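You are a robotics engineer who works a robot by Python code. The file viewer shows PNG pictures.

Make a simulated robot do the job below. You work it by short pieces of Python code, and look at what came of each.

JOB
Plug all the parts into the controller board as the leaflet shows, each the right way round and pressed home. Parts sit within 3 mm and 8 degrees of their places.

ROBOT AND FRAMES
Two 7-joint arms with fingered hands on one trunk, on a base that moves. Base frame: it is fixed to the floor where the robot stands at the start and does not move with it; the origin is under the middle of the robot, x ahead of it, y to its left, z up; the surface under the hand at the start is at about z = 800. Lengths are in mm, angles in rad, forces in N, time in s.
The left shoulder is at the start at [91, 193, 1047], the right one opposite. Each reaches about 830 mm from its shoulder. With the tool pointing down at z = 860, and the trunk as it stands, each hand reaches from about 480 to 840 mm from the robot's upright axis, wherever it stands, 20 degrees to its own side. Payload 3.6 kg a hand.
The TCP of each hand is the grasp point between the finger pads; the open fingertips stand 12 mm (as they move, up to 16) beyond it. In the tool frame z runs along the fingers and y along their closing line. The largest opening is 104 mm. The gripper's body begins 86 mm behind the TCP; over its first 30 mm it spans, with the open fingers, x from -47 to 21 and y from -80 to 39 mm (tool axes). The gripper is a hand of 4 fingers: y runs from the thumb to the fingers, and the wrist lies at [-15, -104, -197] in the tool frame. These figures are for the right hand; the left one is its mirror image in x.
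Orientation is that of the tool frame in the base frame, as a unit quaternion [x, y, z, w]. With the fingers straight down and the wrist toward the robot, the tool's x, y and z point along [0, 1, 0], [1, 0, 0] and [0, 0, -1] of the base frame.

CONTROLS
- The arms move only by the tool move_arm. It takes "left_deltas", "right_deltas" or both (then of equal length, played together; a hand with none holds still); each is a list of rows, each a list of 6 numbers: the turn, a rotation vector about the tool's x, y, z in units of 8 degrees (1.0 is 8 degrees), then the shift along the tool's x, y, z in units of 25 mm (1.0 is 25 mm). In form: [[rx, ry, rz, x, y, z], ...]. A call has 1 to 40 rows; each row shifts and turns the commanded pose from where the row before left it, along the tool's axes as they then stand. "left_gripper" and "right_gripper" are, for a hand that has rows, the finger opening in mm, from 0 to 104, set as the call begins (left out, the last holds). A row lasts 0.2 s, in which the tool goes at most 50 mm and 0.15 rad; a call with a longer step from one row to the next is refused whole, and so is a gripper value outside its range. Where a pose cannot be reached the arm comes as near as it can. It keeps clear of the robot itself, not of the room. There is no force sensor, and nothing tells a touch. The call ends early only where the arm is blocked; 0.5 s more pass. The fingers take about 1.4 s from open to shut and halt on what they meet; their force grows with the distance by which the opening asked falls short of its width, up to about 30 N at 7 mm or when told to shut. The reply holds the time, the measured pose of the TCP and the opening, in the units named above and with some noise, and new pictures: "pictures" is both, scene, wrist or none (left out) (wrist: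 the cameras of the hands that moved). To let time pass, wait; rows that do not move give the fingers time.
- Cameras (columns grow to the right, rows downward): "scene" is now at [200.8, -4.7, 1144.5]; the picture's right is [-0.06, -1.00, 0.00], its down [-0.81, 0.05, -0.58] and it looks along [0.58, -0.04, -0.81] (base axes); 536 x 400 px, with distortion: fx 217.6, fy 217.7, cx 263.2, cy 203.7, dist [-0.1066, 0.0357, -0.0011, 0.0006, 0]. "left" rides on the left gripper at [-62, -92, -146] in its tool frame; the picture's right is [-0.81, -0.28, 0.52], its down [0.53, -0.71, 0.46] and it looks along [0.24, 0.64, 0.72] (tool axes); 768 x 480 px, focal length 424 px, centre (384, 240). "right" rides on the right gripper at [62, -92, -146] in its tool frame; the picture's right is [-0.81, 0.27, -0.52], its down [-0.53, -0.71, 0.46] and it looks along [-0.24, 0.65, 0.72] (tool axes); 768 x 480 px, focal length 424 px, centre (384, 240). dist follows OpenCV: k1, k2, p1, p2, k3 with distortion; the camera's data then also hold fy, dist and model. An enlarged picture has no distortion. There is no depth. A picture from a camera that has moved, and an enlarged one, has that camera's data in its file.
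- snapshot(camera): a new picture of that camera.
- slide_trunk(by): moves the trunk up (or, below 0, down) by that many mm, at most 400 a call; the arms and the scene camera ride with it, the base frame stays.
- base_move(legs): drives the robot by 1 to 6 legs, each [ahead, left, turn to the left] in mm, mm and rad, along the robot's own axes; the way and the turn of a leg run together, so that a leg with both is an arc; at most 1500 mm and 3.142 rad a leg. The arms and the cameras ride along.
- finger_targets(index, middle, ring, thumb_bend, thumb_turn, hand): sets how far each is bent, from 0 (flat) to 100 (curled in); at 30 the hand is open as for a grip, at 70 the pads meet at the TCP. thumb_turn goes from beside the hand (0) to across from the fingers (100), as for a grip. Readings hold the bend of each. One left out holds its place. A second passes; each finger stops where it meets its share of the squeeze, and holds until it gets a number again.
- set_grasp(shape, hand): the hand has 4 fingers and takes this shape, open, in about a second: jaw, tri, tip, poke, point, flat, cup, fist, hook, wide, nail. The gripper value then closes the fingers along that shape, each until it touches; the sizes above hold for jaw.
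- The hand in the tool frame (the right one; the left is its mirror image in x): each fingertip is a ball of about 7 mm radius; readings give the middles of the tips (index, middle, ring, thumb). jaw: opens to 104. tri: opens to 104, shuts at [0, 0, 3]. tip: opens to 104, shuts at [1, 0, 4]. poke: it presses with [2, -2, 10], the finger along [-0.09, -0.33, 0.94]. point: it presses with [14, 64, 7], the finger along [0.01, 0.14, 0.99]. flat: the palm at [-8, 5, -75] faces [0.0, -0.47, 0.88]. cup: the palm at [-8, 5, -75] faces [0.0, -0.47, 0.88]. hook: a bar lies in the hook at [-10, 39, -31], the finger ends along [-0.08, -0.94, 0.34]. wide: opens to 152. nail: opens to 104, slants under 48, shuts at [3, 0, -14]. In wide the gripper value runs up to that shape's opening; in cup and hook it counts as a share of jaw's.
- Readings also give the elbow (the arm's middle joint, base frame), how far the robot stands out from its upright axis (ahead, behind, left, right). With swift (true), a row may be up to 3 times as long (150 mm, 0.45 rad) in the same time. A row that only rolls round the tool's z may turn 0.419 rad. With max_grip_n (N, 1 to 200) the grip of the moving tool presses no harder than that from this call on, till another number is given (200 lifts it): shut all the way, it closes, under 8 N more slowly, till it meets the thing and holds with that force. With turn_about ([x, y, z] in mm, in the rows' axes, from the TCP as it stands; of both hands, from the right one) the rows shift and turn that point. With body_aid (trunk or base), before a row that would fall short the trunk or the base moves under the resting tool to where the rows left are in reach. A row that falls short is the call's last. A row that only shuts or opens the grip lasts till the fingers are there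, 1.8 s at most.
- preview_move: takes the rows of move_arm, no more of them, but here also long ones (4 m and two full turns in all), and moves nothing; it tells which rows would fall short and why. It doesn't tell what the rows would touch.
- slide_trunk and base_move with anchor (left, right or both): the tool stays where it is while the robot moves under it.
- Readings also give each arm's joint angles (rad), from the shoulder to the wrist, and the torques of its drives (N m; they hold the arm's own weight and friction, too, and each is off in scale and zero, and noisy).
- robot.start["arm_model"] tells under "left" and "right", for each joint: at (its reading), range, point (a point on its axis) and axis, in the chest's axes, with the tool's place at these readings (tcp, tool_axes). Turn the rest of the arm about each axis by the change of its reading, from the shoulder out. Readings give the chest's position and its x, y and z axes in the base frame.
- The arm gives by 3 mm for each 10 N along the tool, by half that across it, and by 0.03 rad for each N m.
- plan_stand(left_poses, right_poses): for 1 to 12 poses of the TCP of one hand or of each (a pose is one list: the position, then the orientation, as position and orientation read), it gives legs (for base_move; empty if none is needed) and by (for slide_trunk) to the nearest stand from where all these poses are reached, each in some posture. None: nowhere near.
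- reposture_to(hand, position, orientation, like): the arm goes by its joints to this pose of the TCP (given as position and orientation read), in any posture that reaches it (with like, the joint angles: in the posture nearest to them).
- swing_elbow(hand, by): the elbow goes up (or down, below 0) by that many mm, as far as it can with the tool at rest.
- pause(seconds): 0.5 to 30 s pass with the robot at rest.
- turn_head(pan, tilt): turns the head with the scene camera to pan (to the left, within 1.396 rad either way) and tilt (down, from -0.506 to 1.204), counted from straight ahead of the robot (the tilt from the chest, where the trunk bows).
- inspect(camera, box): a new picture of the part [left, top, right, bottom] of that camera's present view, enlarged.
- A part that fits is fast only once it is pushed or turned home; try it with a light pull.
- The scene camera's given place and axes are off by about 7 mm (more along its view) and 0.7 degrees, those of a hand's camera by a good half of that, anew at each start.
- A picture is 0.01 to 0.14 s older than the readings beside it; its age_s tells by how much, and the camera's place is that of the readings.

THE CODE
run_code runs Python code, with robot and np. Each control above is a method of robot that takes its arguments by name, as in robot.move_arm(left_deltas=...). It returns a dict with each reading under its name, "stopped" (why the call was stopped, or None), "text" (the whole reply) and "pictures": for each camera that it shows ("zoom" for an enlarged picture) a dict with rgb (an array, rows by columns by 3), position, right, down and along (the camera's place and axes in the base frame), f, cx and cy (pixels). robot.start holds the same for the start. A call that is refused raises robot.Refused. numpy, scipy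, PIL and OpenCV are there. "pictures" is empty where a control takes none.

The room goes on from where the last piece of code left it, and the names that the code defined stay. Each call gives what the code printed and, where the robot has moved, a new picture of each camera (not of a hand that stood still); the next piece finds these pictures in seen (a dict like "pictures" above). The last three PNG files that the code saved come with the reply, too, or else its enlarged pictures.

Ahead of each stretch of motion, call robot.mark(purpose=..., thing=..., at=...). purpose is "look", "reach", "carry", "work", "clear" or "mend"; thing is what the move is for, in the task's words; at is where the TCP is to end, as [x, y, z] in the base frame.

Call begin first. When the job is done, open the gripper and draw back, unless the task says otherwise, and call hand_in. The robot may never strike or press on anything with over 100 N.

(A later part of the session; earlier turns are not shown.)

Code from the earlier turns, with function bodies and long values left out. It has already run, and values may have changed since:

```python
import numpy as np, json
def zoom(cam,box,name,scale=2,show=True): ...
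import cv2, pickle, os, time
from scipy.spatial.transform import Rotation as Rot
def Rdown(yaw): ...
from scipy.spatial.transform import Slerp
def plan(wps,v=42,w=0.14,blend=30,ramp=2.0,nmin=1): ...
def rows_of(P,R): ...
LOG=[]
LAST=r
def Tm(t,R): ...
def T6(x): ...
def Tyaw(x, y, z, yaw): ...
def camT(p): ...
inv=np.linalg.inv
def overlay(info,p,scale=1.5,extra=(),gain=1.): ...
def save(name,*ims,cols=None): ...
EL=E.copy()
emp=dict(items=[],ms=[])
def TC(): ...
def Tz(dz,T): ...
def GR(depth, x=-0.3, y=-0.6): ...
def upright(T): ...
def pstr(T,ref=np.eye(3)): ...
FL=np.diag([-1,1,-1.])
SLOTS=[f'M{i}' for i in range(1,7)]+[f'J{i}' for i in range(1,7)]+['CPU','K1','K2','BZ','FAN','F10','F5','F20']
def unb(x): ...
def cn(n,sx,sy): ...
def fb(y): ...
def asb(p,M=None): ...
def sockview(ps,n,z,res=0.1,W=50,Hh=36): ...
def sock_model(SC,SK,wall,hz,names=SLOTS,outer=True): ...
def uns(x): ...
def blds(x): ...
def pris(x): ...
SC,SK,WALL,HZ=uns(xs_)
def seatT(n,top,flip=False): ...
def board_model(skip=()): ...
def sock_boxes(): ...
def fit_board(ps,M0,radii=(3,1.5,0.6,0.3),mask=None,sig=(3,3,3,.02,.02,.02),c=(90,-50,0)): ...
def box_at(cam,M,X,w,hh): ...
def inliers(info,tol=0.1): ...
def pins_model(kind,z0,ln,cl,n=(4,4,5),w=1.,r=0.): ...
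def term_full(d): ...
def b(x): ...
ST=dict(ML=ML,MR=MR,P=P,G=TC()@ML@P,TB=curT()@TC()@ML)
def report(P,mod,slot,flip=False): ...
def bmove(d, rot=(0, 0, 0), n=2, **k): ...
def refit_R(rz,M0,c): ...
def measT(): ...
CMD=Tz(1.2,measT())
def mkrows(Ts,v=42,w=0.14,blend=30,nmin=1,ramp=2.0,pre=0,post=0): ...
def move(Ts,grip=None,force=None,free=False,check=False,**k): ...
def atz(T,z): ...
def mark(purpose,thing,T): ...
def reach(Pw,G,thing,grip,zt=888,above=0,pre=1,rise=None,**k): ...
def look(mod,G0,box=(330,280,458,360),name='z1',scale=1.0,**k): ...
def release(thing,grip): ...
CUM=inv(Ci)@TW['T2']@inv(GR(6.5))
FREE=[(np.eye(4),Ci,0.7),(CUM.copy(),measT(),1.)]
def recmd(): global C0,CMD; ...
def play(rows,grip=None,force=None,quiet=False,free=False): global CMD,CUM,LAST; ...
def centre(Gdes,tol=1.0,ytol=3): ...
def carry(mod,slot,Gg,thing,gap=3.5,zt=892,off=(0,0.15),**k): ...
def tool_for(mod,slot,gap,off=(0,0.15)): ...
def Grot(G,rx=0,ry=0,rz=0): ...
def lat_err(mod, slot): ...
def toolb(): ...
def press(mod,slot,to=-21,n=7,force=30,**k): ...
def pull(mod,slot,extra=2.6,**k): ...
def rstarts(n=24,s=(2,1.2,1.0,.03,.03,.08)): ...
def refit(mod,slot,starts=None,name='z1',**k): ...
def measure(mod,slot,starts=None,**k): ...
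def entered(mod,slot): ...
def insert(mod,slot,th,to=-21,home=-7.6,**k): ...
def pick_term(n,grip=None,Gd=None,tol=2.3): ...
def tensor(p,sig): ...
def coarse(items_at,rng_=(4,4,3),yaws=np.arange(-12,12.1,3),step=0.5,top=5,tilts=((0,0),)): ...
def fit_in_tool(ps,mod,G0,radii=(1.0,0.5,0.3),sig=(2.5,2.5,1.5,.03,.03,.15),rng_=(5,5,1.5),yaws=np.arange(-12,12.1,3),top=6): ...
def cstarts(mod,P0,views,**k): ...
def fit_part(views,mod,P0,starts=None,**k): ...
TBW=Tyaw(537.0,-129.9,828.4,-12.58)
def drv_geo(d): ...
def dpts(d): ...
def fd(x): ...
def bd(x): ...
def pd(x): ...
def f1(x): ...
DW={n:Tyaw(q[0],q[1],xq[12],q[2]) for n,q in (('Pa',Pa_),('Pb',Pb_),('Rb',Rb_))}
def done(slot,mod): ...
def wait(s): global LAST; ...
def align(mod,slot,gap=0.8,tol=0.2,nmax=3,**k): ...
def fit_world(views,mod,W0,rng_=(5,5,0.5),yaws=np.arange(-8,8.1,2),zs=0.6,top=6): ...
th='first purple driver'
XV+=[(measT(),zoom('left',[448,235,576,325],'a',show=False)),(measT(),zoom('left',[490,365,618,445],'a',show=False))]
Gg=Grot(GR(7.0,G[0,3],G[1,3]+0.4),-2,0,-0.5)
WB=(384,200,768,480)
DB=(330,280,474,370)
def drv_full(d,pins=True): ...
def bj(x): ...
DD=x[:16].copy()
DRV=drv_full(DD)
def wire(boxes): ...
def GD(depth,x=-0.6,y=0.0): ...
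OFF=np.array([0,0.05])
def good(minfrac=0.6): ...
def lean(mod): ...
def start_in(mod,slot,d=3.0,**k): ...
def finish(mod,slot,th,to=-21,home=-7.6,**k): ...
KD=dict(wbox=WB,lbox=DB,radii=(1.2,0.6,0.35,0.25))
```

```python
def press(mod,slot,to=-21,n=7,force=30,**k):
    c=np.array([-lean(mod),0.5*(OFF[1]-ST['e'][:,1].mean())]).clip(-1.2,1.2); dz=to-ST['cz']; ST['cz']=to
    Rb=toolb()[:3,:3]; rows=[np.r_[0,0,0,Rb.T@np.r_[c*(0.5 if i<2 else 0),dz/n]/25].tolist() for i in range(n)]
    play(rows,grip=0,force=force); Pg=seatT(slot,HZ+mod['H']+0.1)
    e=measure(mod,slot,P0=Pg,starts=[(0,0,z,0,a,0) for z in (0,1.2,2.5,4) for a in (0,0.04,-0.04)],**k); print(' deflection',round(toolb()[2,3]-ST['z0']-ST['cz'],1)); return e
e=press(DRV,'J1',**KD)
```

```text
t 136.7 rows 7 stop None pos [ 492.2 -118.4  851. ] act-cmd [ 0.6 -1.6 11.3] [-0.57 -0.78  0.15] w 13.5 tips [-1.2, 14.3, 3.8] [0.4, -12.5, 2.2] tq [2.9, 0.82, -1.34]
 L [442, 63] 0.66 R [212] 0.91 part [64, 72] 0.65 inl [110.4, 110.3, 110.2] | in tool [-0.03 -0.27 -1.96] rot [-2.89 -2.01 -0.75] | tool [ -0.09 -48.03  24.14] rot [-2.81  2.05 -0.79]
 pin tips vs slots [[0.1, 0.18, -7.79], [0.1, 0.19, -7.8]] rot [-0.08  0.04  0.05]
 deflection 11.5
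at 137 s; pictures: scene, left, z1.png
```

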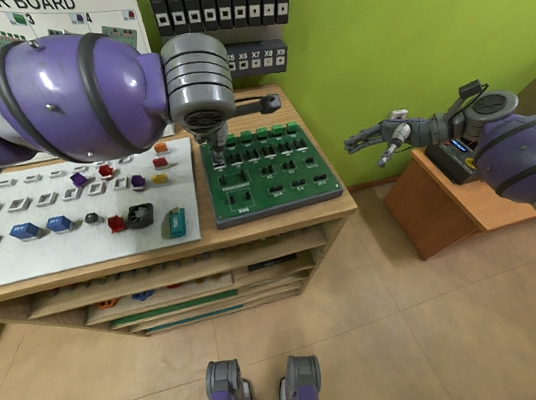

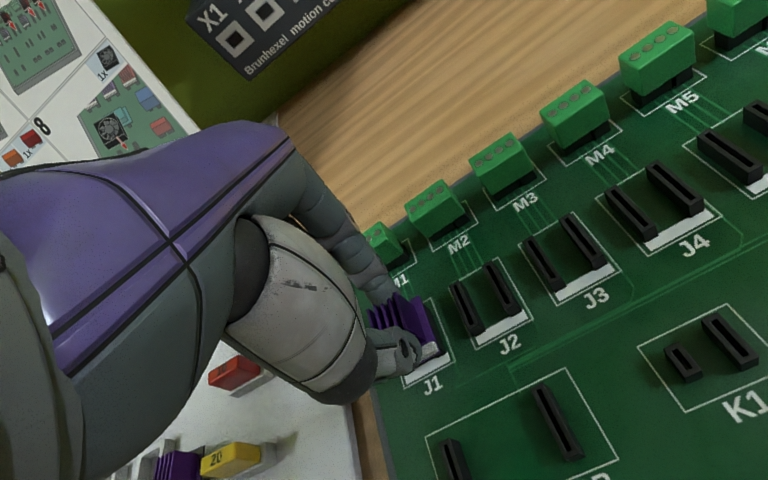

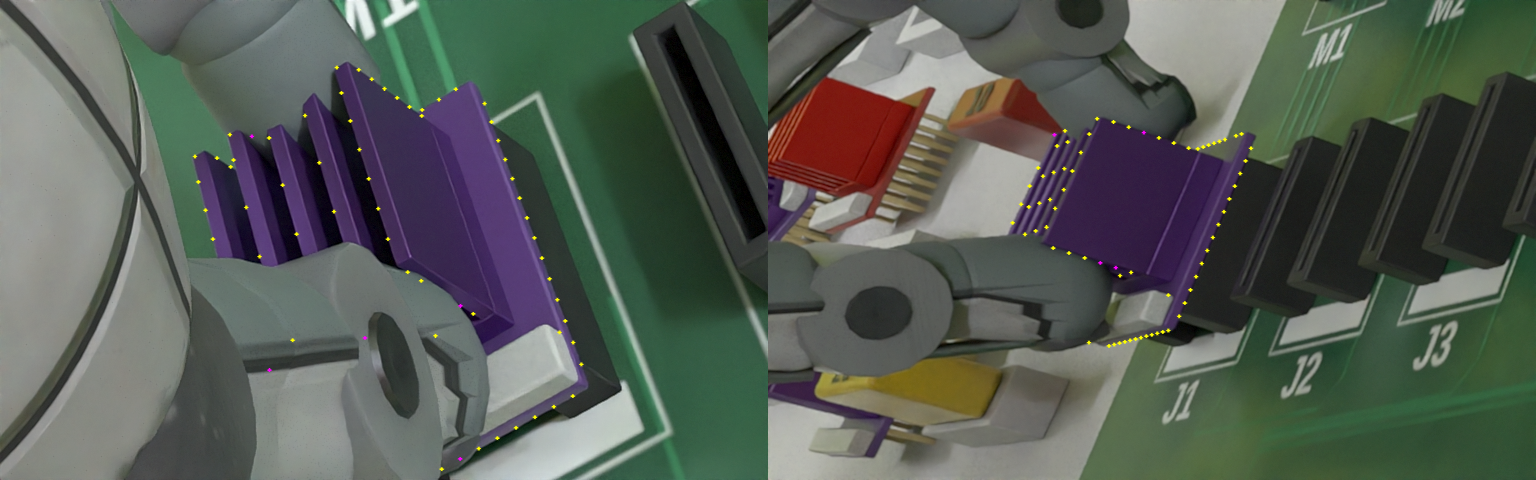

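```python
e=pull(DRV,'J1',show=False,**KD); assert e[:,2].max()<-7.6
def align(mod,slot,gap=0.8,tol=0.5,nmax=3,**k):
    for i in range(nmax+1):
        le=lat_err(mod,slot); gp=ST['e'][:,2].min(); rv=np.degrees(np.abs(Rot.from_matrix(ST['P'][:3,:3]).as_rotvec()))
        if le<tol and gp<1.8 and rv[0]<1.3 and rv[1]<2.2 and rv[2]<1.3: return True
        if i==nmax: return False
        g_=gap if le<1.5 else gap+0.4
        if i>0: g_=min(max(gp-0.3,0.55),g_)
        G0=ST['G'].copy(); move([tool_for(mod,slot,g_,OFF)],v=3,w=0.07,ramp=1,post=0); measure(mod,slot,**k)
        D=inv(G0)@ST['G']
        if np.degrees(abs(Rot.from_matrix(D[:3,:3]).as_rotvec()[2]))>3 and lat_err(mod,slot)>tol: print('part moved in the pinch'); return False
def entered(mod,slot): return ST['e'][:,2].mean()<-0.72 and ST['e'][:,2].max()<-0.5 and lat_err(mod,slot)<0.8
def insert(mod,slot,th,to=-21,home=-7.6,**k):
    if not align(mod,slot,**k): print('not aligned'); return False
    return finish(mod,slot,th,to,home,**k)
def grasp(mod,Gd,box,wr,tol=1.6,name='z2'):
    centre(Gd,tol=tol); play([[0]*6],grip=0,force=7)
    G=look(mod,ST['G'],box=box,name=name); assert wr[0]<LAST['left_gripper_width']<wr[1]
    Gg=Grot(GR(7.0,G[0,3],G[1,3]+0.6),-2,0,-0.5); Gg[2,3]=G[2,3]+0.6; return Gg
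done('J1',DRV); release(th,31)
th='second purple driver'; Gd=GD(4.2,-0.6,-0.3); DW['Pc']=Tyaw(532.3,48.3,835.2,-18.5)
reach(DW['Pc'],Gd,th,None,pre=0,zt=886)
G=look(DRV,inv(measT())@DW['Pc'],box=DB,name=None); assert np.abs(G[:3,3]-Gd[:3,3]).max()<5
PV=[(measT(),robot.snapshot(camera='left')['pictures']['left'])]
Gg=grasp(DRV,Gd,DB,(11,20))
carry(DRV,'J2',Gg,th+' to J2',gap=3.5,grip=0,force=20,zt=893)
e=measure(DRV,'J2','grid',**KD)
ok=insert(DRV,'J2',th,**KD)
```

```text
t 137.5 rows 3 stop None pos [ 491.8 -117.9  851.9] act-cmd [-0.  -0.9 -2. ] [ 0.03 -0.26  0.19] w 13.0 tips [-1.2, 14.3, 3.8] [-0.5, -12.8, 2.7] tq [14.65, -0.59, 6.64]
 L [450, 59] 0.64 R [221] 1.0 part [62, 74] 0.65 inl [111.2, 111.1, 79.5] | in tool [-0.26 -0.52 -0.55] rot [-2.34 -2.78 -0.73] | tool [ -0.36 -47.8   25.54] rot [-2.2   2.6  -0.72]
 pin tips vs slots [[0.11, 0.22, -7.84], [0.11, 0.22, -7.79]] rot [-0.14 -0.18 -0.  ]
 pull: deflection -1.2 part rose -0.02
t 141.1 rows 8 stop None pos [536.4  47.1 841.9] act-cmd [ 2.2 -1.2  7.1] [-0.41 -1.06  0.01] w 32.7 tips [-0.1, 20.4, 2.8] [0.6, -24.0, 3.9] tq [2.08, 2.31, 0.48]
 part in tool [-2.71  0.24  7.48] rot [-2.44 -0.1  -0.93] n [49] 0.59 inl 30.9 world [535.9   44.37 834.39] rot [  -1.02    1.14 -109.42]
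Traceback (most recent call last):
  File "code81", line 24, in <module>
    G=look(DRV,inv(measT())@DW['Pc'],box=DB,name=None); assert np.abs(G[:3,3]-Gd[:3,3]).max()<5
                                                               ^^^^^^^^^^^^^^^^^^^^^^^^^^^^^^^^
AssertionError
at 141 s; pictures: scene, left, 426_zoom.png, 427_zoom.png, 431_zoom.png
```

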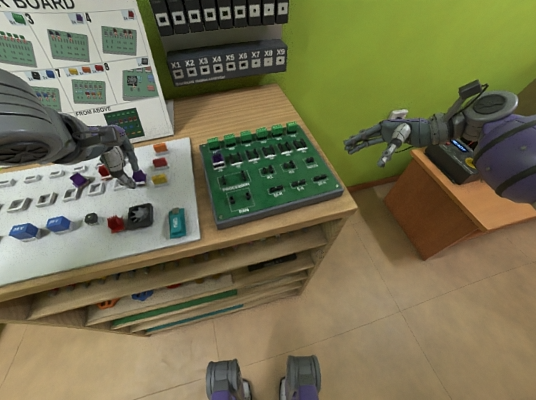

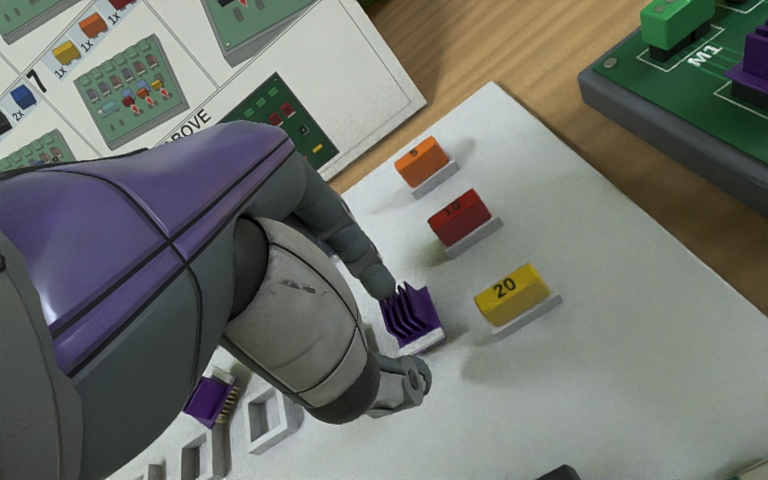

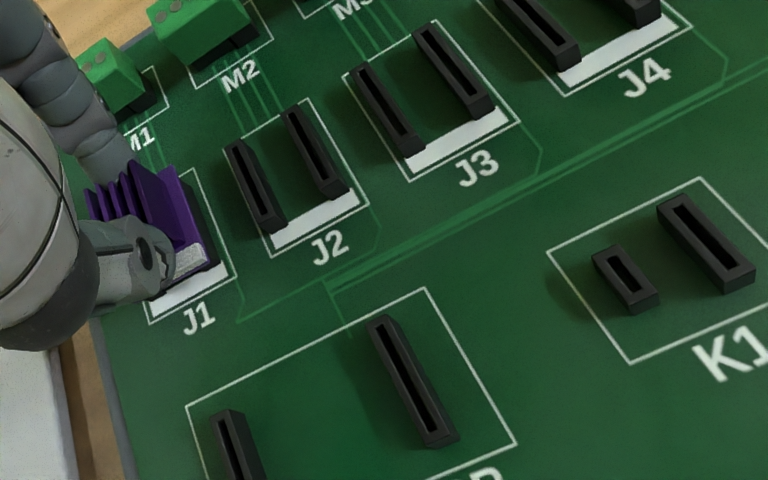

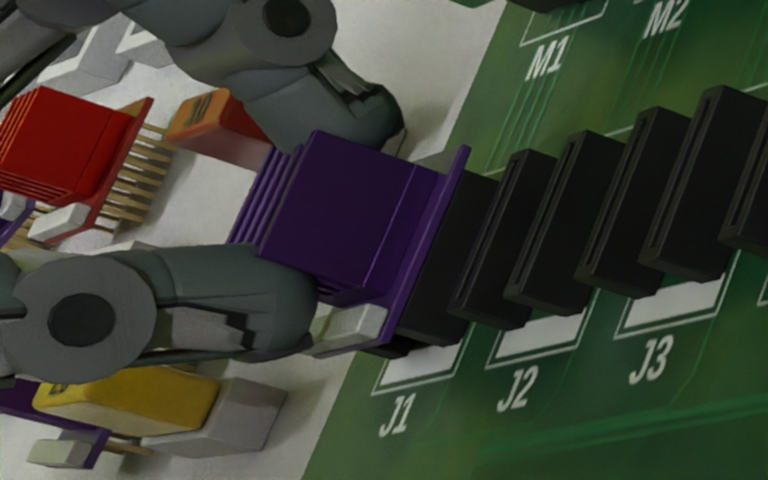

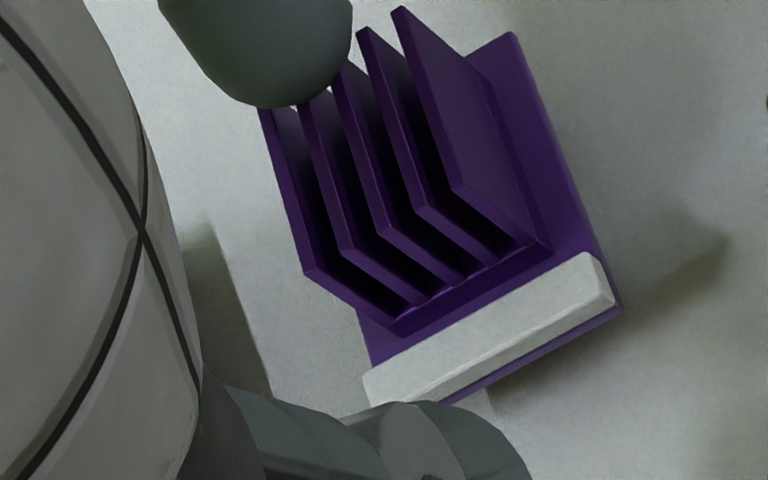

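```python
FREE.pop(); recmd()
p=zoom('left',(330,265,490,375),'a',show=False)
G,sd,inf=fit_in_tool([p],DRV,inv(measT())@DW['Pc'],rng_=(7,10,2),sig=(5,5,2,.1,.1,.15)); print(pstr(G,FL),inliers(inf),inf['n'],'world',pstr(measT()@G)); print(pstr(CMD),pstr(measT()))
save('z1',overlay(inf,p,1.2,gain=1.4))
sz=zoom('scene',[95,145,183,211],'z2',1.6)
```

```text
[-2.87  8.73  7.86] rot [-2.75 -0.01 -0.77] 77.89485886837377 [98] world [543.9   41.53 834.18] rot [  -1.14    1.5  -109.25]
[534.16  48.31 834.8 ] rot [146.08 105.16   0.  ] [536.39  47.07 841.87] rot [145.3  104.62   0.98]
at 141 s; pictures: z1.png, z2.png
```

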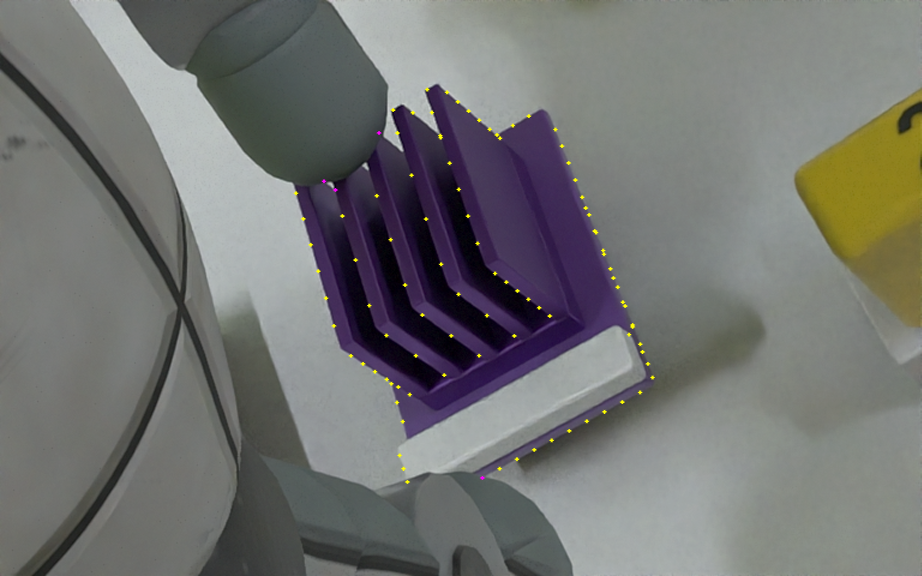

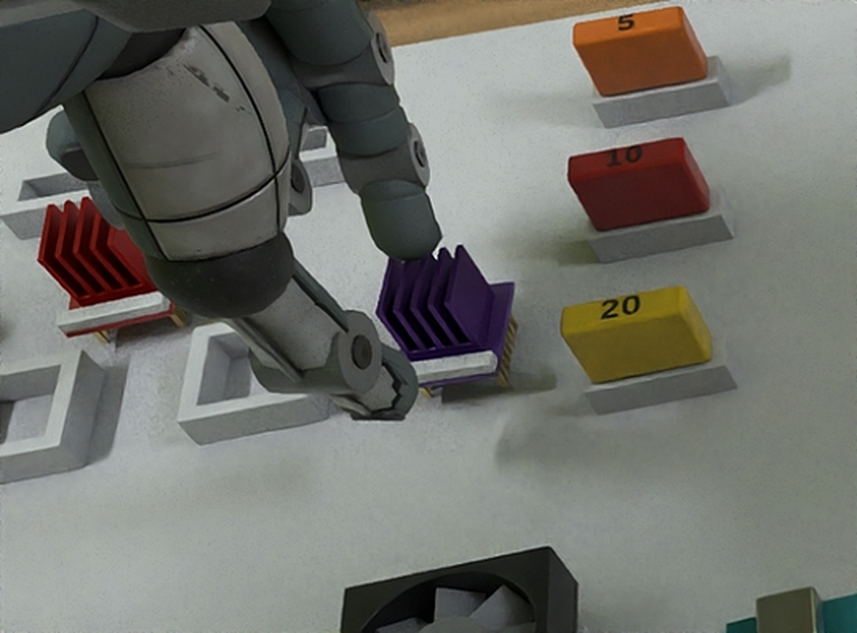

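```python
Wn=upright(measT()@G); Wn[2,3]=835.0
ex_=lambda M:[(M@DW['Pc'],wire(DRV['solid']),(255,255,0)),(M@Wn,wire(DRV['solid']),(255,0,0))]
a=overlay(emp,ST['rz'],1,ex_(ST['MR']@inv(TBW)),gain=1.4)
s_,R_,t_,p_,q_=LOG[-3]; b=overlay(emp,p_,3,ex_(inv(camT(p_)@T6(EL))),gain=1.3)[960:1440,300:1068]
save('z1',a,b)
print([np.round(l[4],2).tolist() for l in LOG[-3:]])
```

```text
[[2.1, 0.55, -1.48, 2.04, 0.85, -1.78, 1.64], [2.11, 0.55, -1.48, 2.04, 0.85, -1.78, 1.64], [1.99, 1.22, -1.38, 2.29, 0.89, -1.4, 1.26]]
at 141 s; pictures: z1.png
```

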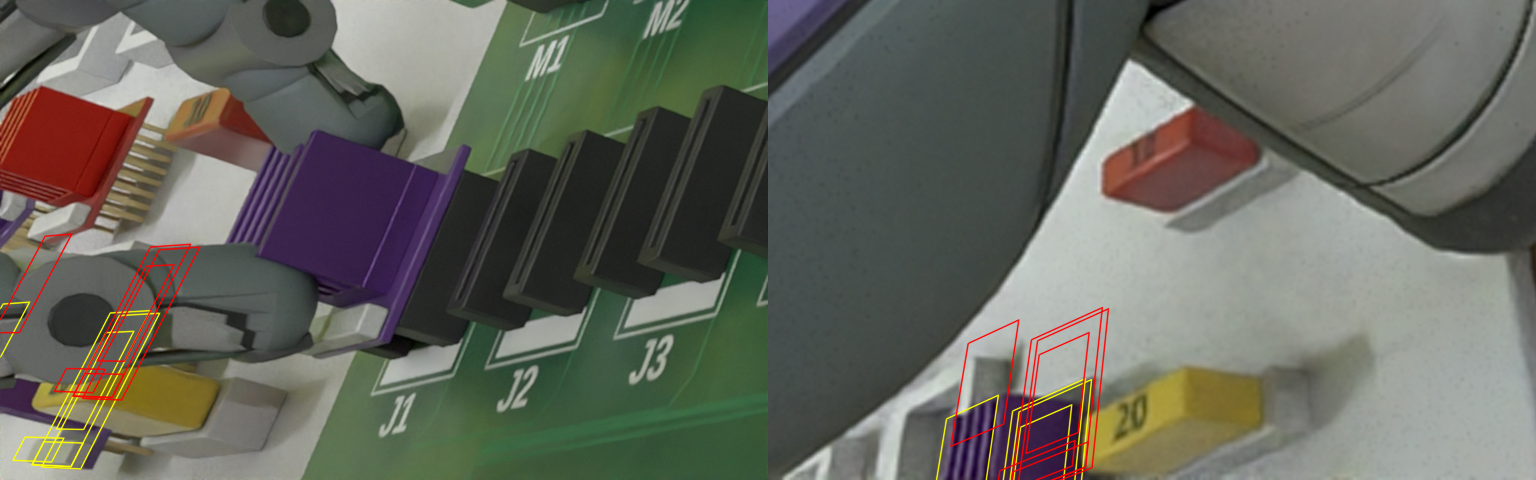

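```python
def approach_rows(Ts,tail=(13,8,4),**k):
    # flowing path whose last stretch is straight down and slow
    L=sum(tail); end=Ts[-1]; wps=[(CMD[:3,3],CMD[:3,:3])]+[((T[0][:3,3],T[0][:3,:3],T[1]) if isinstance(T,tuple) else (T[:3,3],T[:3,:3])) for T in Ts[:-1]+[Tz(L,end)]]
    P,R=plan(wps,**k); P=list(P); R=list(R)
    for d in tail: P.append(P[-1]-[0,0,d]); R.append(R[-1])
    return rows_of(np.array(P),np.array(R))
def run(rows,grip=None,force=None,free=True):
    txt=robot.preview_move(left_deltas=rows)['text']
    if 'every row' not in txt: print(txt); raise RuntimeError('out of reach')
    r=play(rows,grip,force,free=False)
    if free and np.linalg.norm(measT()[:3,3]-CMD[:3,3])<4: FREE.append((CUM.copy(),measT(),1.)); recmd()
    return r
def reach(Pw,G,thing,grip=None,zt=888,above=0,v=40,**k):
    tgt=Tz(above,Pw@inv(G)); mark('reach',thing,tgt)
    run(approach_rows([(atz(CMD,zt),20),(atz(tgt,max(zt-6,tgt[2,3]+40)),18),tgt],tail=(9,9,6),v=v),grip); return tgt
def carry(mod,slot,Gg,thing,gap=3.5,zt=892,off=(0,0.1),grip=None,force=None,v=40):
    Pt=seatT(slot,HZ+mod['H']+mod['pin']+gap); Pt[:2,3]+=off
    hov=TBW@Pt@inv(Gg); mark('carry',thing,hov); ST['G']=Gg; ST['TB']=TBW
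    run(approach_rows([(atz(CMD,zt),22),(atz(hov,max(zt,hov[2,3]+30)),16),hov],tail=(8,6),v=v),grip,force)
DW['Pc']=Wn; tgt=Wn@inv(Gd); mark('mend',th,tgt)
move([(Tz(13,CMD),3),(Tz(13,tgt),4),tgt],v=7,ramp=1,free=True)
G=look(DRV,inv(measT())@DW['Pc'],box=DB,name='z1')
```

```text
t 143.0 rows 7 stop None pos [546.   41.3 833.5] act-cmd [ 0.3 -0.2 -1.1] [ 0.08 -0.16  0.03] w 33.8 tips [0.5, 23.2, 4.6] [0.6, -24.0, 3.9] tq [9.45, 1.23, 6.05]
 part in tool [-0.62 -1.43 -0.35] rot [-0.28 -0.07  2.89] n [87] 0.37 inl 72.0 world [544.49  41.17 833.87] rot [  -0.05    0.17 -106.34]
at 143 s; pictures: scene, left, z1.png
```

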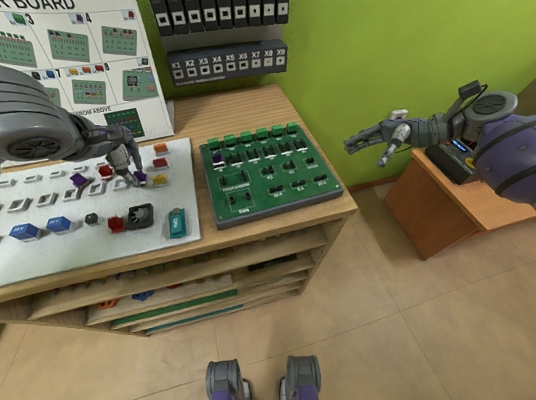

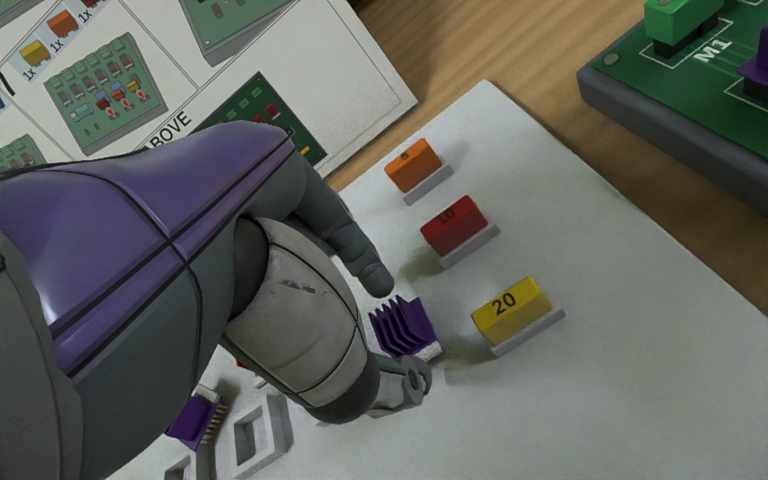

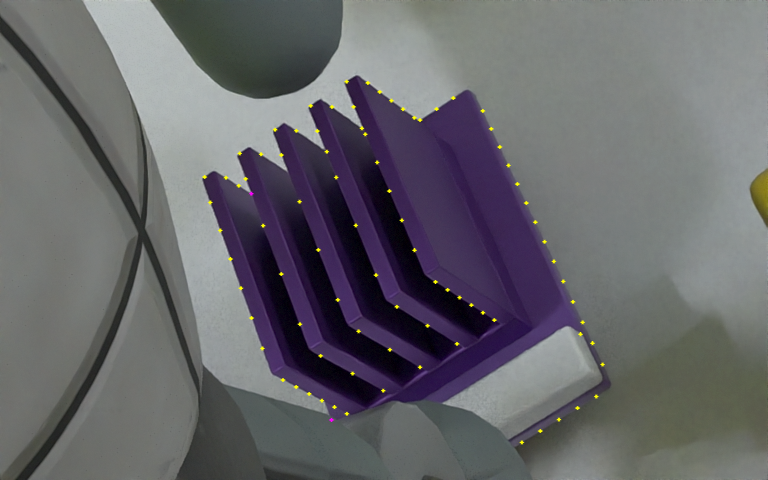

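```python
XV+=[(measT(),zoom('left',[455,260,583,370],'a',show=False)),(measT(),zoom('left',[375,130,515,275],'a',show=False))]
def grasp(mod,Gd,box,wr,tol=1.6,name='z2'):
    centre(Gd,tol=tol,ytol=4); play([[0]*6],grip=0,force=7)
    G=look(mod,ST['G'],box=box,name=name); assert wr[0]<LAST['left_gripper_width']<wr[1]
    yw=np.degrees(Rot.from_matrix(FL.T@G[:3,:3]).as_rotvec()[2])
    Gg=Grot(GR(7.0,G[0,3],G[1,3]+0.6),-2,0,0.6*yw-0.3); Gg[2,3]=G[2,3]+0.6; return Gg
robot.mark(purpose='reach',thing=th,at=CMD[:3,3].round(1).tolist())
Gg=grasp(DRV,Gd,DB,(11,20),name=None)
carry(DRV,'J2',Gg,th+' to J2',gap=3.5,grip=0,force=20,zt=895)
e=measure(DRV,'J2','grid',**KD)
ok=insert(DRV,'J2',th,**KD)
```

```text
t 144.7 rows 1 stop None pos [546.1  41.2 833.4] act-cmd [ 0.3 -0.3 -0.9] [ 0.1  -0.13  0.02] w 15.7 tips [0.0, 14.2, 3.8] [0.4, -15.3, 3.9] tq [9.54, 2.07, 6.36]
 part in tool [-0.51 -2.34 -0.81] rot [-0.24  0.08  0.55] n [74] 0.43 inl 60.6 world [543.73  41.47 834.23] rot [   0.13    0.25 -108.69]
t 147.3 rows 11 stop None pos [ 484.3 -155.2  862.3] act-cmd [-1.  -0.4 -1.4] [-0.01  0.05 -0.09] w 15.0 tips [-1.1, 14.4, 4.3] [0.0, -14.0, 1.5] tq [14.57, 0.38, 6.44]
 L [565, 60] 0.66 R [208] 0.84 part [74, 136] 0.56 inl [152.7, 135.0, 105.1] | in tool [-0.8  -1.35 -0.99] rot [-1.62 -0.11  0.06] | tool [ 37.08 -46.31  35.59] rot [-1.99 -0.09  0.01]
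 pin tips vs slots [[1.35, 1.1, 2.63], [1.35, 1.11, 2.69]] rot [ 0.37 -0.2   0.05]
t 148.1 rows 2 stop None pos [ 485.5 -153.1  860.5] act-cmd [ 1.1  0.2 -1.1] [-0.08  0.24  0.15] w 15.0 tips [-1.1, 14.4, 4.3] [0.0, -14.0, 1.5] tq [15.49, -0.47, 6.84]
 L [556, 64] 0.65 R [212] 0.85 part [70, 136] 0.6 inl [146.8, 146.7, 144.4] | in tool [-0.92 -1.37 -0.95] rot [-1.58 -0.23  0.52] | tool [ 35.61 -46.77  34.27] rot [-1.59 -0.03 -0.02]
 pin tips vs slots [[0.03, 0.4, 1.27], [0.03, 0.56, 1.35]] rot [ 0.01 -0.27  0.53]
t 148.5 rows 1 stop None pos [ 486.  -153.2  860.8] act-cmd [ 2.   0.1 -0.2] [ 0.07 -0.    0.19] w 15.0 tips [-1.1, 14.4, 4.3] [-0.6, -14.5, 1.6] tq [15.44, -0.52, 6.32]
 L [554, 66] 0.66 R [209] 0.8 part [70, 130] 0.55 inl [146.3, 146.1, 146.0] | in tool [-1.03 -1.39 -0.98] rot [-1.53 -0.36  0.82] | tool [ 35.39 -47.2   34.47] rot [-1.67  0.42  0.46]
 pin tips vs slots [[-0.22, 0.01, 1.53], [-0.22, 0.12, 1.52]] rot [0.13 0.05 0.36]
t 149.5 rows 3 stop None pos [ 486.2 -155.1  859. ] act-cmd [ 2.2 -1.6  2.5] [-0.11 -0.11  0.07] w 15.1 tips [-1.1, 14.4, 4.3] [-0.6, -14.5, 1.6] tq [13.6, 0.37, 5.52]
 L [532, 65] 0.71 R [214] 0.9 part [64, 110] 0.59 inl [131.3, 131.2, 130.9] | in tool [-1.01 -1.36 -1.24] rot [-1.55 -0.02  0.82] | tool [ 35.81 -47.05  31.26] rot [-1.8   0.35  0.53]
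 pin tips vs slots [[0.05, 0.25, -1.38], [0.05, 0.33, -1.47]] rot [0.26 0.32 0.3 ]
t 151.1 rows 7 stop None pos [ 484.5 -154.6  850.5] act-cmd [ 0.7 -1.2 12. ] [-0.5  -0.35  0.18] w 14.3 tips [0.2, 14.1, 3.6] [0.2, -13.5, 1.8] tq [3.55, -0.58, -0.88]
 L [480, 64] 0.64 R [205] 0.87 part [64, 68] 0.58 inl [105.2, 105.2, 105.1] | in tool [-0.57 -0.91 -2.38] rot [-2.07  0.11  1.  ] | tool [ 36.15 -47.55  23.69] rot [-2.24  0.01  0.48]
 pin tips vs slots [[0.04, 0.08, -7.83], [0.04, 0.23, -7.86]] rot [0.17 0.11 0.52]
 deflection 11.7
t 152.1 rows 3 stop None pos [ 485.1 -153.6  851.8] act-cmd [ 1.2 -0.  -1.1] [ 0.15 -0.06  0.11] w 13.6 tips [-1.2, 13.6, 4.8] [0.2, -13.5, 1.8] tq [15.17, 0.29, 7.32]
 L [498, 61] 0.69 R [220] 0.95 part [62, 68] 0.57 inl [106.1, 105.8, 78.6] | in tool [-0.62 -1.2  -1.13] rot [-1.72 -0.53  0.96] | tool [ 36.02 -47.21  24.95] rot [-1.69  0.48  0.49]
 pin tips vs slots [[0.04, 0.1, -7.85], [0.04, 0.24, -7.83]] rot [-0.03 -0.06  0.47]
 pull: deflection -1.3 part rose 0.01
HOME
at 152 s; pictures: scene, left, z1.png
```

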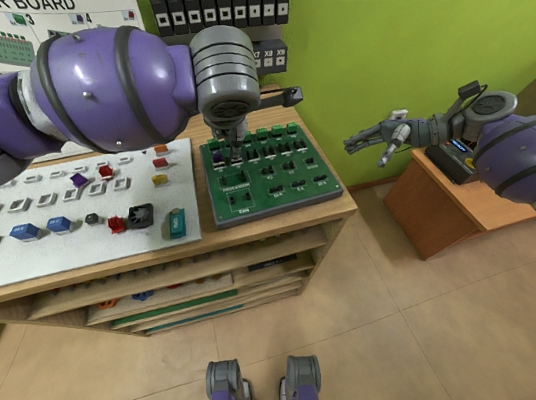

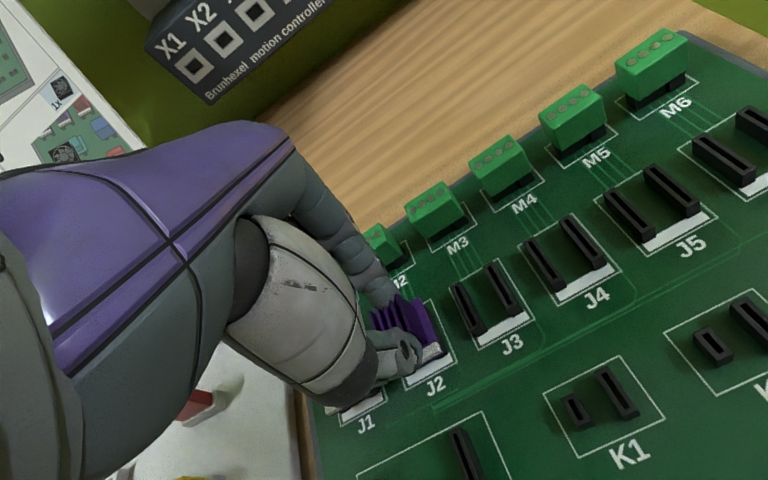

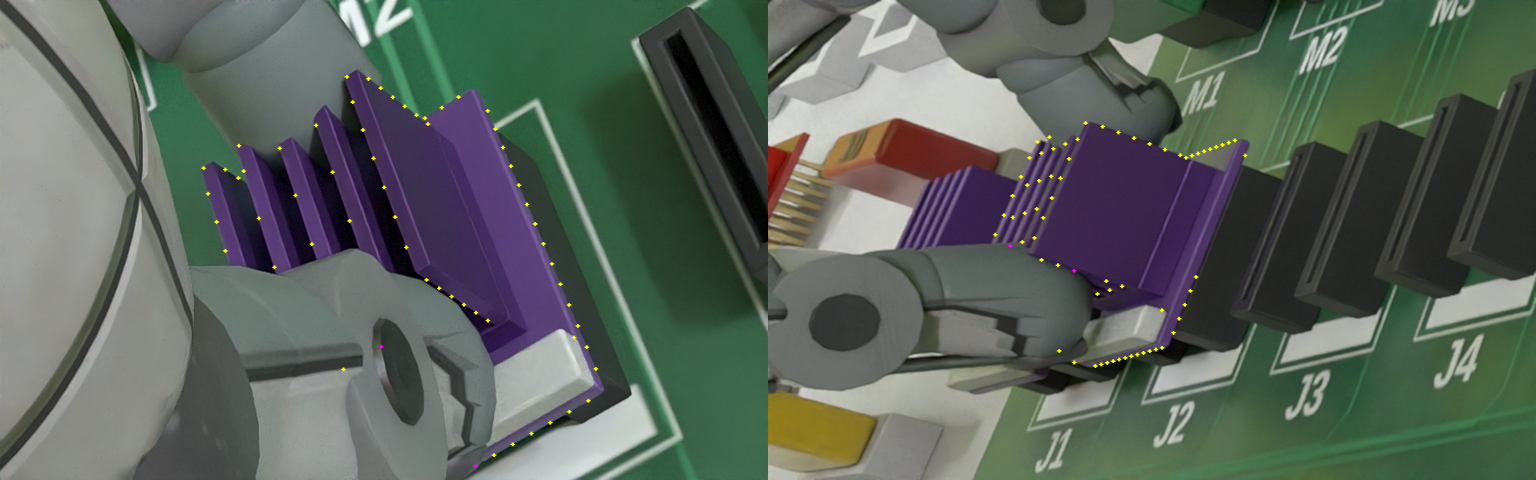

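```python
def atz_yaw(T,z,frac,T2):
    R=Slerp([0,1],Rot.from_matrix([T[:3,:3],T2[:3,:3]]))(frac).as_matrix(); return Tm([T[0,3],T[1,3],z],R)
DW['Pa']=Tyaw(610.3,160.8,835.0,118)
tgt=DW['Pa']@inv(Gd)
rows=approach_rows([(atz(CMD,892),20),(atz(tgt,884),18),tgt],tail=(9,9,6),v=40); print(len(rows),robot.preview_move(left_deltas=rows)['text'])
```

```text
24 every row is in reach
left fingertips at the last pose, as now bent (base frame): [[604.0, 175.0, 830.0], [603.0, 156.0, 892.0], [589.0, 147.0, 900.0], [616.0, 150.0, 832.0]]
at 152 s; pictures: scene
```

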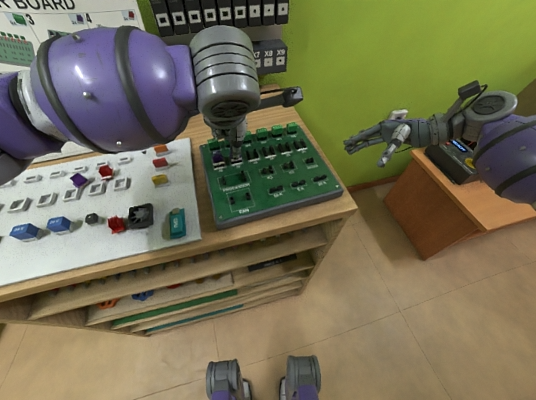

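```python
done('J2',DRV); release(th,32)
th='third purple driver'
reach(DW['Pa'],Gd,th,zt=892)
G=look(DRV,inv(measT())@DW['Pa'],box=DB,name='z1'); print(LAST['left_joint angles'],LAST['left_elbow'])
```

```text
t 158.6 rows 24 stop None pos [609.3 162.2 833.2] act-cmd [ 0.3  0.1 -1.4] [-0.14  0.08 -0.03] w 35.3 tips [-0.2, 23.4, 3.3] [-0.1, -24.5, 2.8] tq [15.61, -3.47, 5.11]
 part in tool [-1.22 -1.08 -0.77] rot [1.83 1.75 0.24] n [87] 0.88 inl 61.3 world [610.87 161.79 833.93] rot [ 1.25  2.28 28.2 ]
[2.501, 0.78, -2.152, 1.328, 1.773, -1.922, 2.967] [451.7, 265.2, 1101.7]
at 159 s; pictures: scene, left, z1.png
```

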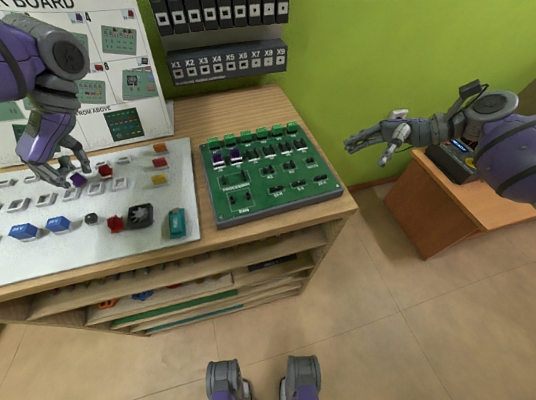

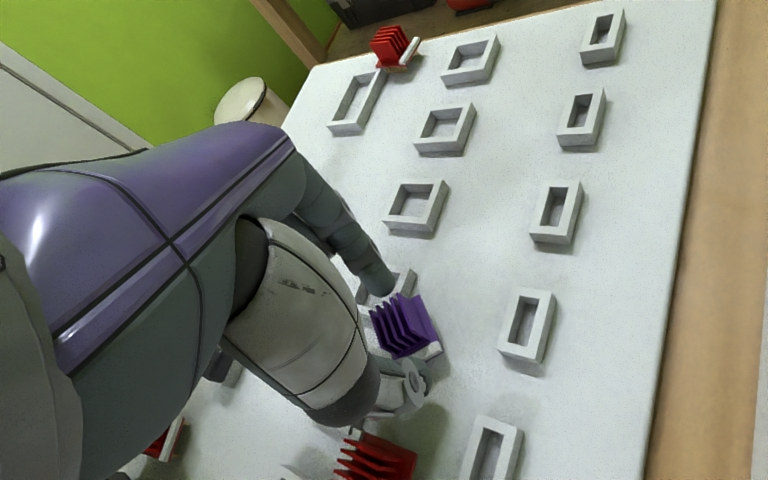

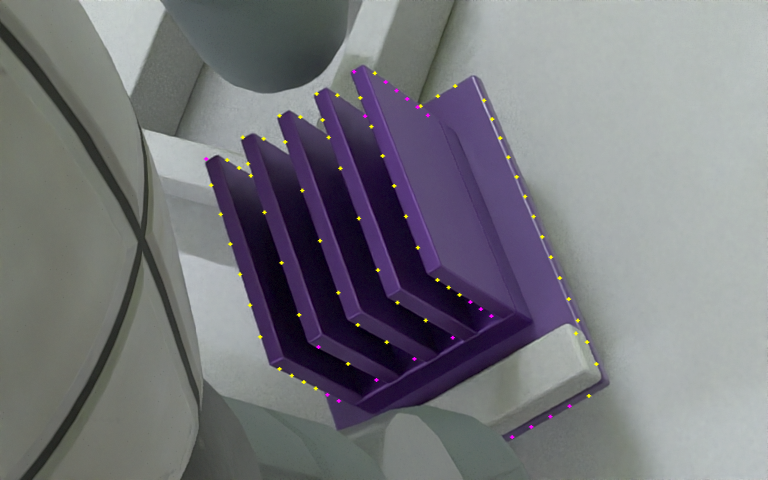

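```python
RaV=(measT(),zoom('left',[335,10,463,90],'z2',1.0))
Gg=grasp(DRV,Gd,DB,(11,20),name=None)
carry(DRV,'J4',Gg,th+' to J4',gap=3.5,grip=0,force=20,zt=897)
KD['wbox']=(340,220,768,480)
e=measure(DRV,'J4','grid',**KD)
ok=insert(DRV,'J4',th,**KD)
```

```text
t 160.3 rows 1 stop None pos [609.2 162.  833.1] act-cmd [ 0.1 -0.1 -0.9] [-0.13  0.02 -0.04] w 14.7 tips [-1.3, 14.5, 4.1] [0.1, -15.0, 3.5] tq [15.09, -3.49, 4.9]
 part in tool [-1.   -0.22  0.68] rot [-0.17  0.68 -1.65] n [83] 0.94 inl 53.8 world [610.19 162.25 832.46] rot [-0.51  0.71 26.29]
t 165.4 rows 23 stop None pos [ 467.9 -226.   864.3] act-cmd [ 0.7 -0.5 -0.9] [ 0.22 -0.03 -0.03] w 12.6 tips [-0.9, 12.6, 3.8] [0.1, -15.0, 3.5] tq [14.86, 2.25, 5.61]
 L [494, 66] 0.64 R [208] 0.83 part [75, 134] 0.58 inl [157.9, 156.8, 143.5] | in tool [-1.54 -2.2  -1.48] rot [-0.14  0.1  -1.28] | tool [109.94 -47.9   37.89] rot [-2.02  0.18 -1.32]
 pin tips vs slots [[1.32, -0.62, 5.47], [1.32, -0.6, 5.38]] rot [1.88 0.31 0.04]
t 166.4 rows 3 stop None pos [ 469.7 -223.5  860.3] act-cmd [0.5 1.  0.2] [ 0.12 -0.31  0.06] w 12.1 tips [0.3, 13.2, 3.8] [-0.5, -14.5, 2.6] tq [16.12, 1.87, 6.01]
 L [491, 67] 0.66 R [209] 0.82 part [78, 136] 0.54 inl [159.5, 159.4, 76.4] | in tool [-1.67 -2.04 -1.57] rot [-0.24  0.13 -0.91] | tool [107.2  -46.35  33.22] rot [-0.55 -0.17 -1.34]
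 pin tips vs slots [[-1.14, 0.35, 0.89], [-1.14, 0.48, 0.9]] rot [ 0.31 -0.04  0.43]
t 166.9 rows 2 stop None pos [ 470.1 -226.2  859.9] act-cmd [ 1.5 -0.6  0.1] [ 0.29 -0.21 -0.1 ] w 12.1 tips [0.3, 13.2, 3.8] [-0.5, -14.5, 2.6] tq [15.27, 0.88, 6.21]
 L [487, 63] 0.68 R [222] 0.82 part [77, 130] 0.58 inl [157.3, 95.9, 86.1] | in tool [-1.67 -2.02 -1.57] rot [-0.17  0.14 -0.9 ] | tool [108.37 -45.68  33.41] rot [-0.09  0.01 -0.84]
 pin tips vs slots [[-0.07, 0.94, 1.12], [-0.07, 0.93, 1.08]] rot [-0.08  0.15 -0.06]
t 167.4 rows 2 stop None pos [ 469.6 -225.5  859.6] act-cmd [ 1.9 -0.1  0.1] [ 0.07 -0.05 -0.12] w 12.1 tips [0.3, 13.2, 3.8] [-0.5, -14.5, 2.6] tq [14.91, 1.42, 6.19]
 L [480, 61] 0.66 R [204] 0.76 part [77, 124] 0.59 inl [152.1, 151.8, 151.2] | in tool [-1.66 -2.   -1.56] rot [-0.01  0.11 -0.85] | tool [108.35 -46.73  32.6 ] rot [-0.04 -0.25 -0.82]
 pin tips vs slots [[0.02, -0.04, 0.27], [0.02, -0.05, 0.31]] rot [ 0.03 -0.14 -0.03]
t 168.5 rows 3 stop None pos [ 469.4 -225.9  857. ] act-cmd [ 1.5 -0.4  0.8] [-0.17  0.05 -0.13] w 12.1 tips [0.3, 13.2, 3.8] [-0.5, -14.5, 2.6] tq [13.2, 0.06, 5.0]
 L [477, 62] 0.71 R [209] 0.81 part [70, 105] 0.56 inl [139.0, 138.9, 138.9] | in tool [-1.73 -1.94 -1.91] rot [-0.31  1.38 -0.86] | tool [108.72 -47.01  30.77] rot [-0.03 -0.6  -0.84]
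 pin tips vs slots [[0.02, -0.4, -1.07], [0.02, -0.4, -1.3]] rot [-0.29  0.78 -0.01]
t 170.0 rows 7 stop None pos [ 468.9 -225.3  849.2] act-cmd [ 0.9 -0.2 11. ] [-0.51 -0.36  0.02] w 11.4 tips [0.5, 14.0, 3.3] [-0.1, -13.4, 2.6] tq [3.19, -1.1, -0.34]
 L [456, 61] 0.69 R [201] 0.85 part [68, 72] 0.6 inl [111.1, 110.8, 110.5] | in tool [-1.38 -1.04 -2.86] rot [-0.37  0.81 -1.25] | tool [108.74 -47.63  23.18] rot [-0.44 -0.87 -0.84]
 pin tips vs slots [[0.04, 0.07, -7.83], [0.04, -0.05, -7.81]] rot [ 0.07 -0.06 -0.4 ]
 deflection 11.9
t 170.9 rows 3 stop None pos [ 468.7 -224.8  851.3] act-cmd [ 0.5  0.5 -1.4] [-0.05  0.07 -0.17] w 10.9 tips [-2.4, 14.5, 4.2] [-0.1, -13.4, 2.6] tq [16.6, 1.59, 7.27]
 L [459, 56] 0.67 R [209] 0.85 part [64, 69] 0.59 inl [108.4, 108.1, 85.4] | in tool [-1.77 -1.18 -1.73] rot [ 0.05  0.38 -1.22] | tool [108.29 -47.45  24.32] rot [ 0.09 -0.51 -0.8 ]
 pin tips vs slots [[0.04, 0.09, -7.83], [0.04, -0.03, -7.79]] rot [-0.03 -0.13 -0.43]
 pull: deflection -1.5 part rose 0.01
HOME
at 171 s; pictures: scene, left, z2.png, z1.png
```

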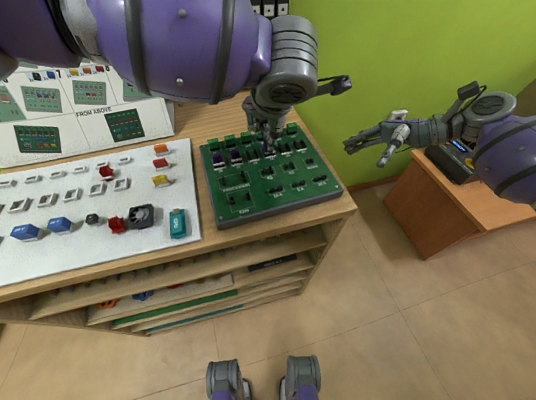

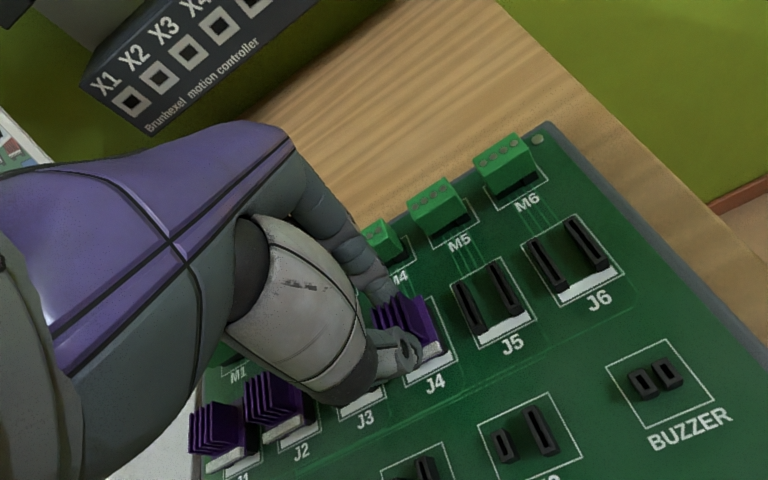

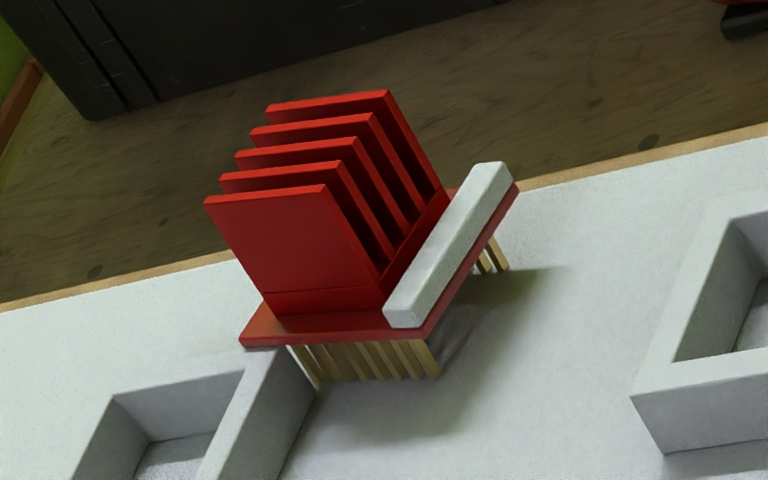

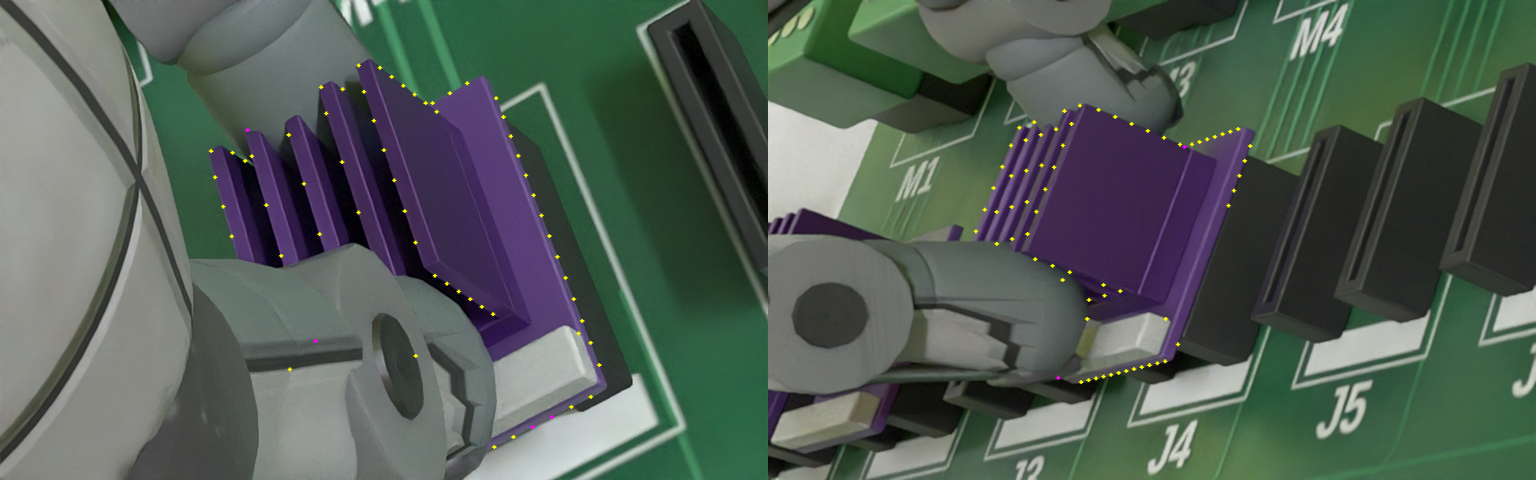

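```python
W,inf=fit_world([RaV],DRV,Tyaw(570,362,834.5,156),rng_=(8,8,0.5)); DW['Ra']=W
sRc=zoom('scene',[75,190,163,256],'a',show=False)
def yawpath(T0,yaw0,p1,yaw1,n=8,z=890):
    Ts=[atz(T0,z)]
    for s in np.linspace(0,1,n+1)[1:]: Ts.append(Tm(np.r_[T0[:2,3]*(1-s)+np.array(p1[:2])*s,z],Rdown(yaw0+(yaw1-yaw0)*s)))
    Ts.append(Tm(p1,Rdown(yaw1))); return Ts
def prev(Ts):
    P=[CMD]+Ts; rows=rows_of(np.array([T[:3,3] for T in P]),np.array([T[:3,:3] for T in P])); print('   ',robot.preview_move(left_deltas=rows)['text'].split('left fingertips')[0].strip()[:600])
for nm,p1,yaws in (('Ra',[*W[:2,3],835],(156,-204,66)),('Rc',[454,106,835],(179,-181,89))):
    for y in yaws:
        print(nm,y); prev(yawpath(CMD,-13,p1,y))
for nm in ('J5','J6'):
    p1=(TBW@np.r_[SC[SLOTS.index(nm)],25,1])[:3]
    print(nm,-103); prev(yawpath(CMD,-13,p1,-103))
save('z1',overlay(inf,RaV[1],1,gain=1.3),cv2.resize(sRc['rgb'],None,fx=1.2,fy=1.2))
```

```text
[575.4  364.19 834.11] 156.0 107.2 [151]
Ra 156
    left hand would fall short: row 8, 9, 10 (row 8: joint 1, 3, 7 at its end (1 is at the shoulder); short by 37.0 mm and 0.192 rad; another posture of the arm reaches the last pose; with body_aid the robot looks for a place from which the rows are in reach)
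Ra -204
    left hand would fall short: row 9, 10 (row 9: joint 3, 6 at its end (1 is at the shoulder); short by 38.0 mm and 0.209 rad; another posture of the arm reaches the last pose; with body_aid the robot looks for a place from which the rows are in reach)
Ra 66
    every row is in reach
Rc 179
    left hand would fall short: row 6, 7, 8, 9, 10 (row 6: joint 1, 3, 7 at its end (1 is at the shoulder); short by 13.0 mm and 0.14 rad; another posture of the arm reaches the last pose; with body_aid the robot looks for a place from which the rows are in reach)
Rc -181
    every row is in reach
Rc 89
    left hand would fall short: row 9, 10 (row 9: joint 1, 7 at its end (1 is at the shoulder); short by 36.0 mm and 0.192 rad; another posture of the arm reaches the last pose; with body_aid the robot looks for a place from which the rows are in reach)
J5 -103
    every row is in reach
J6 -103
    every row is in reach
at 171 s; pictures: scene, z1.png
```

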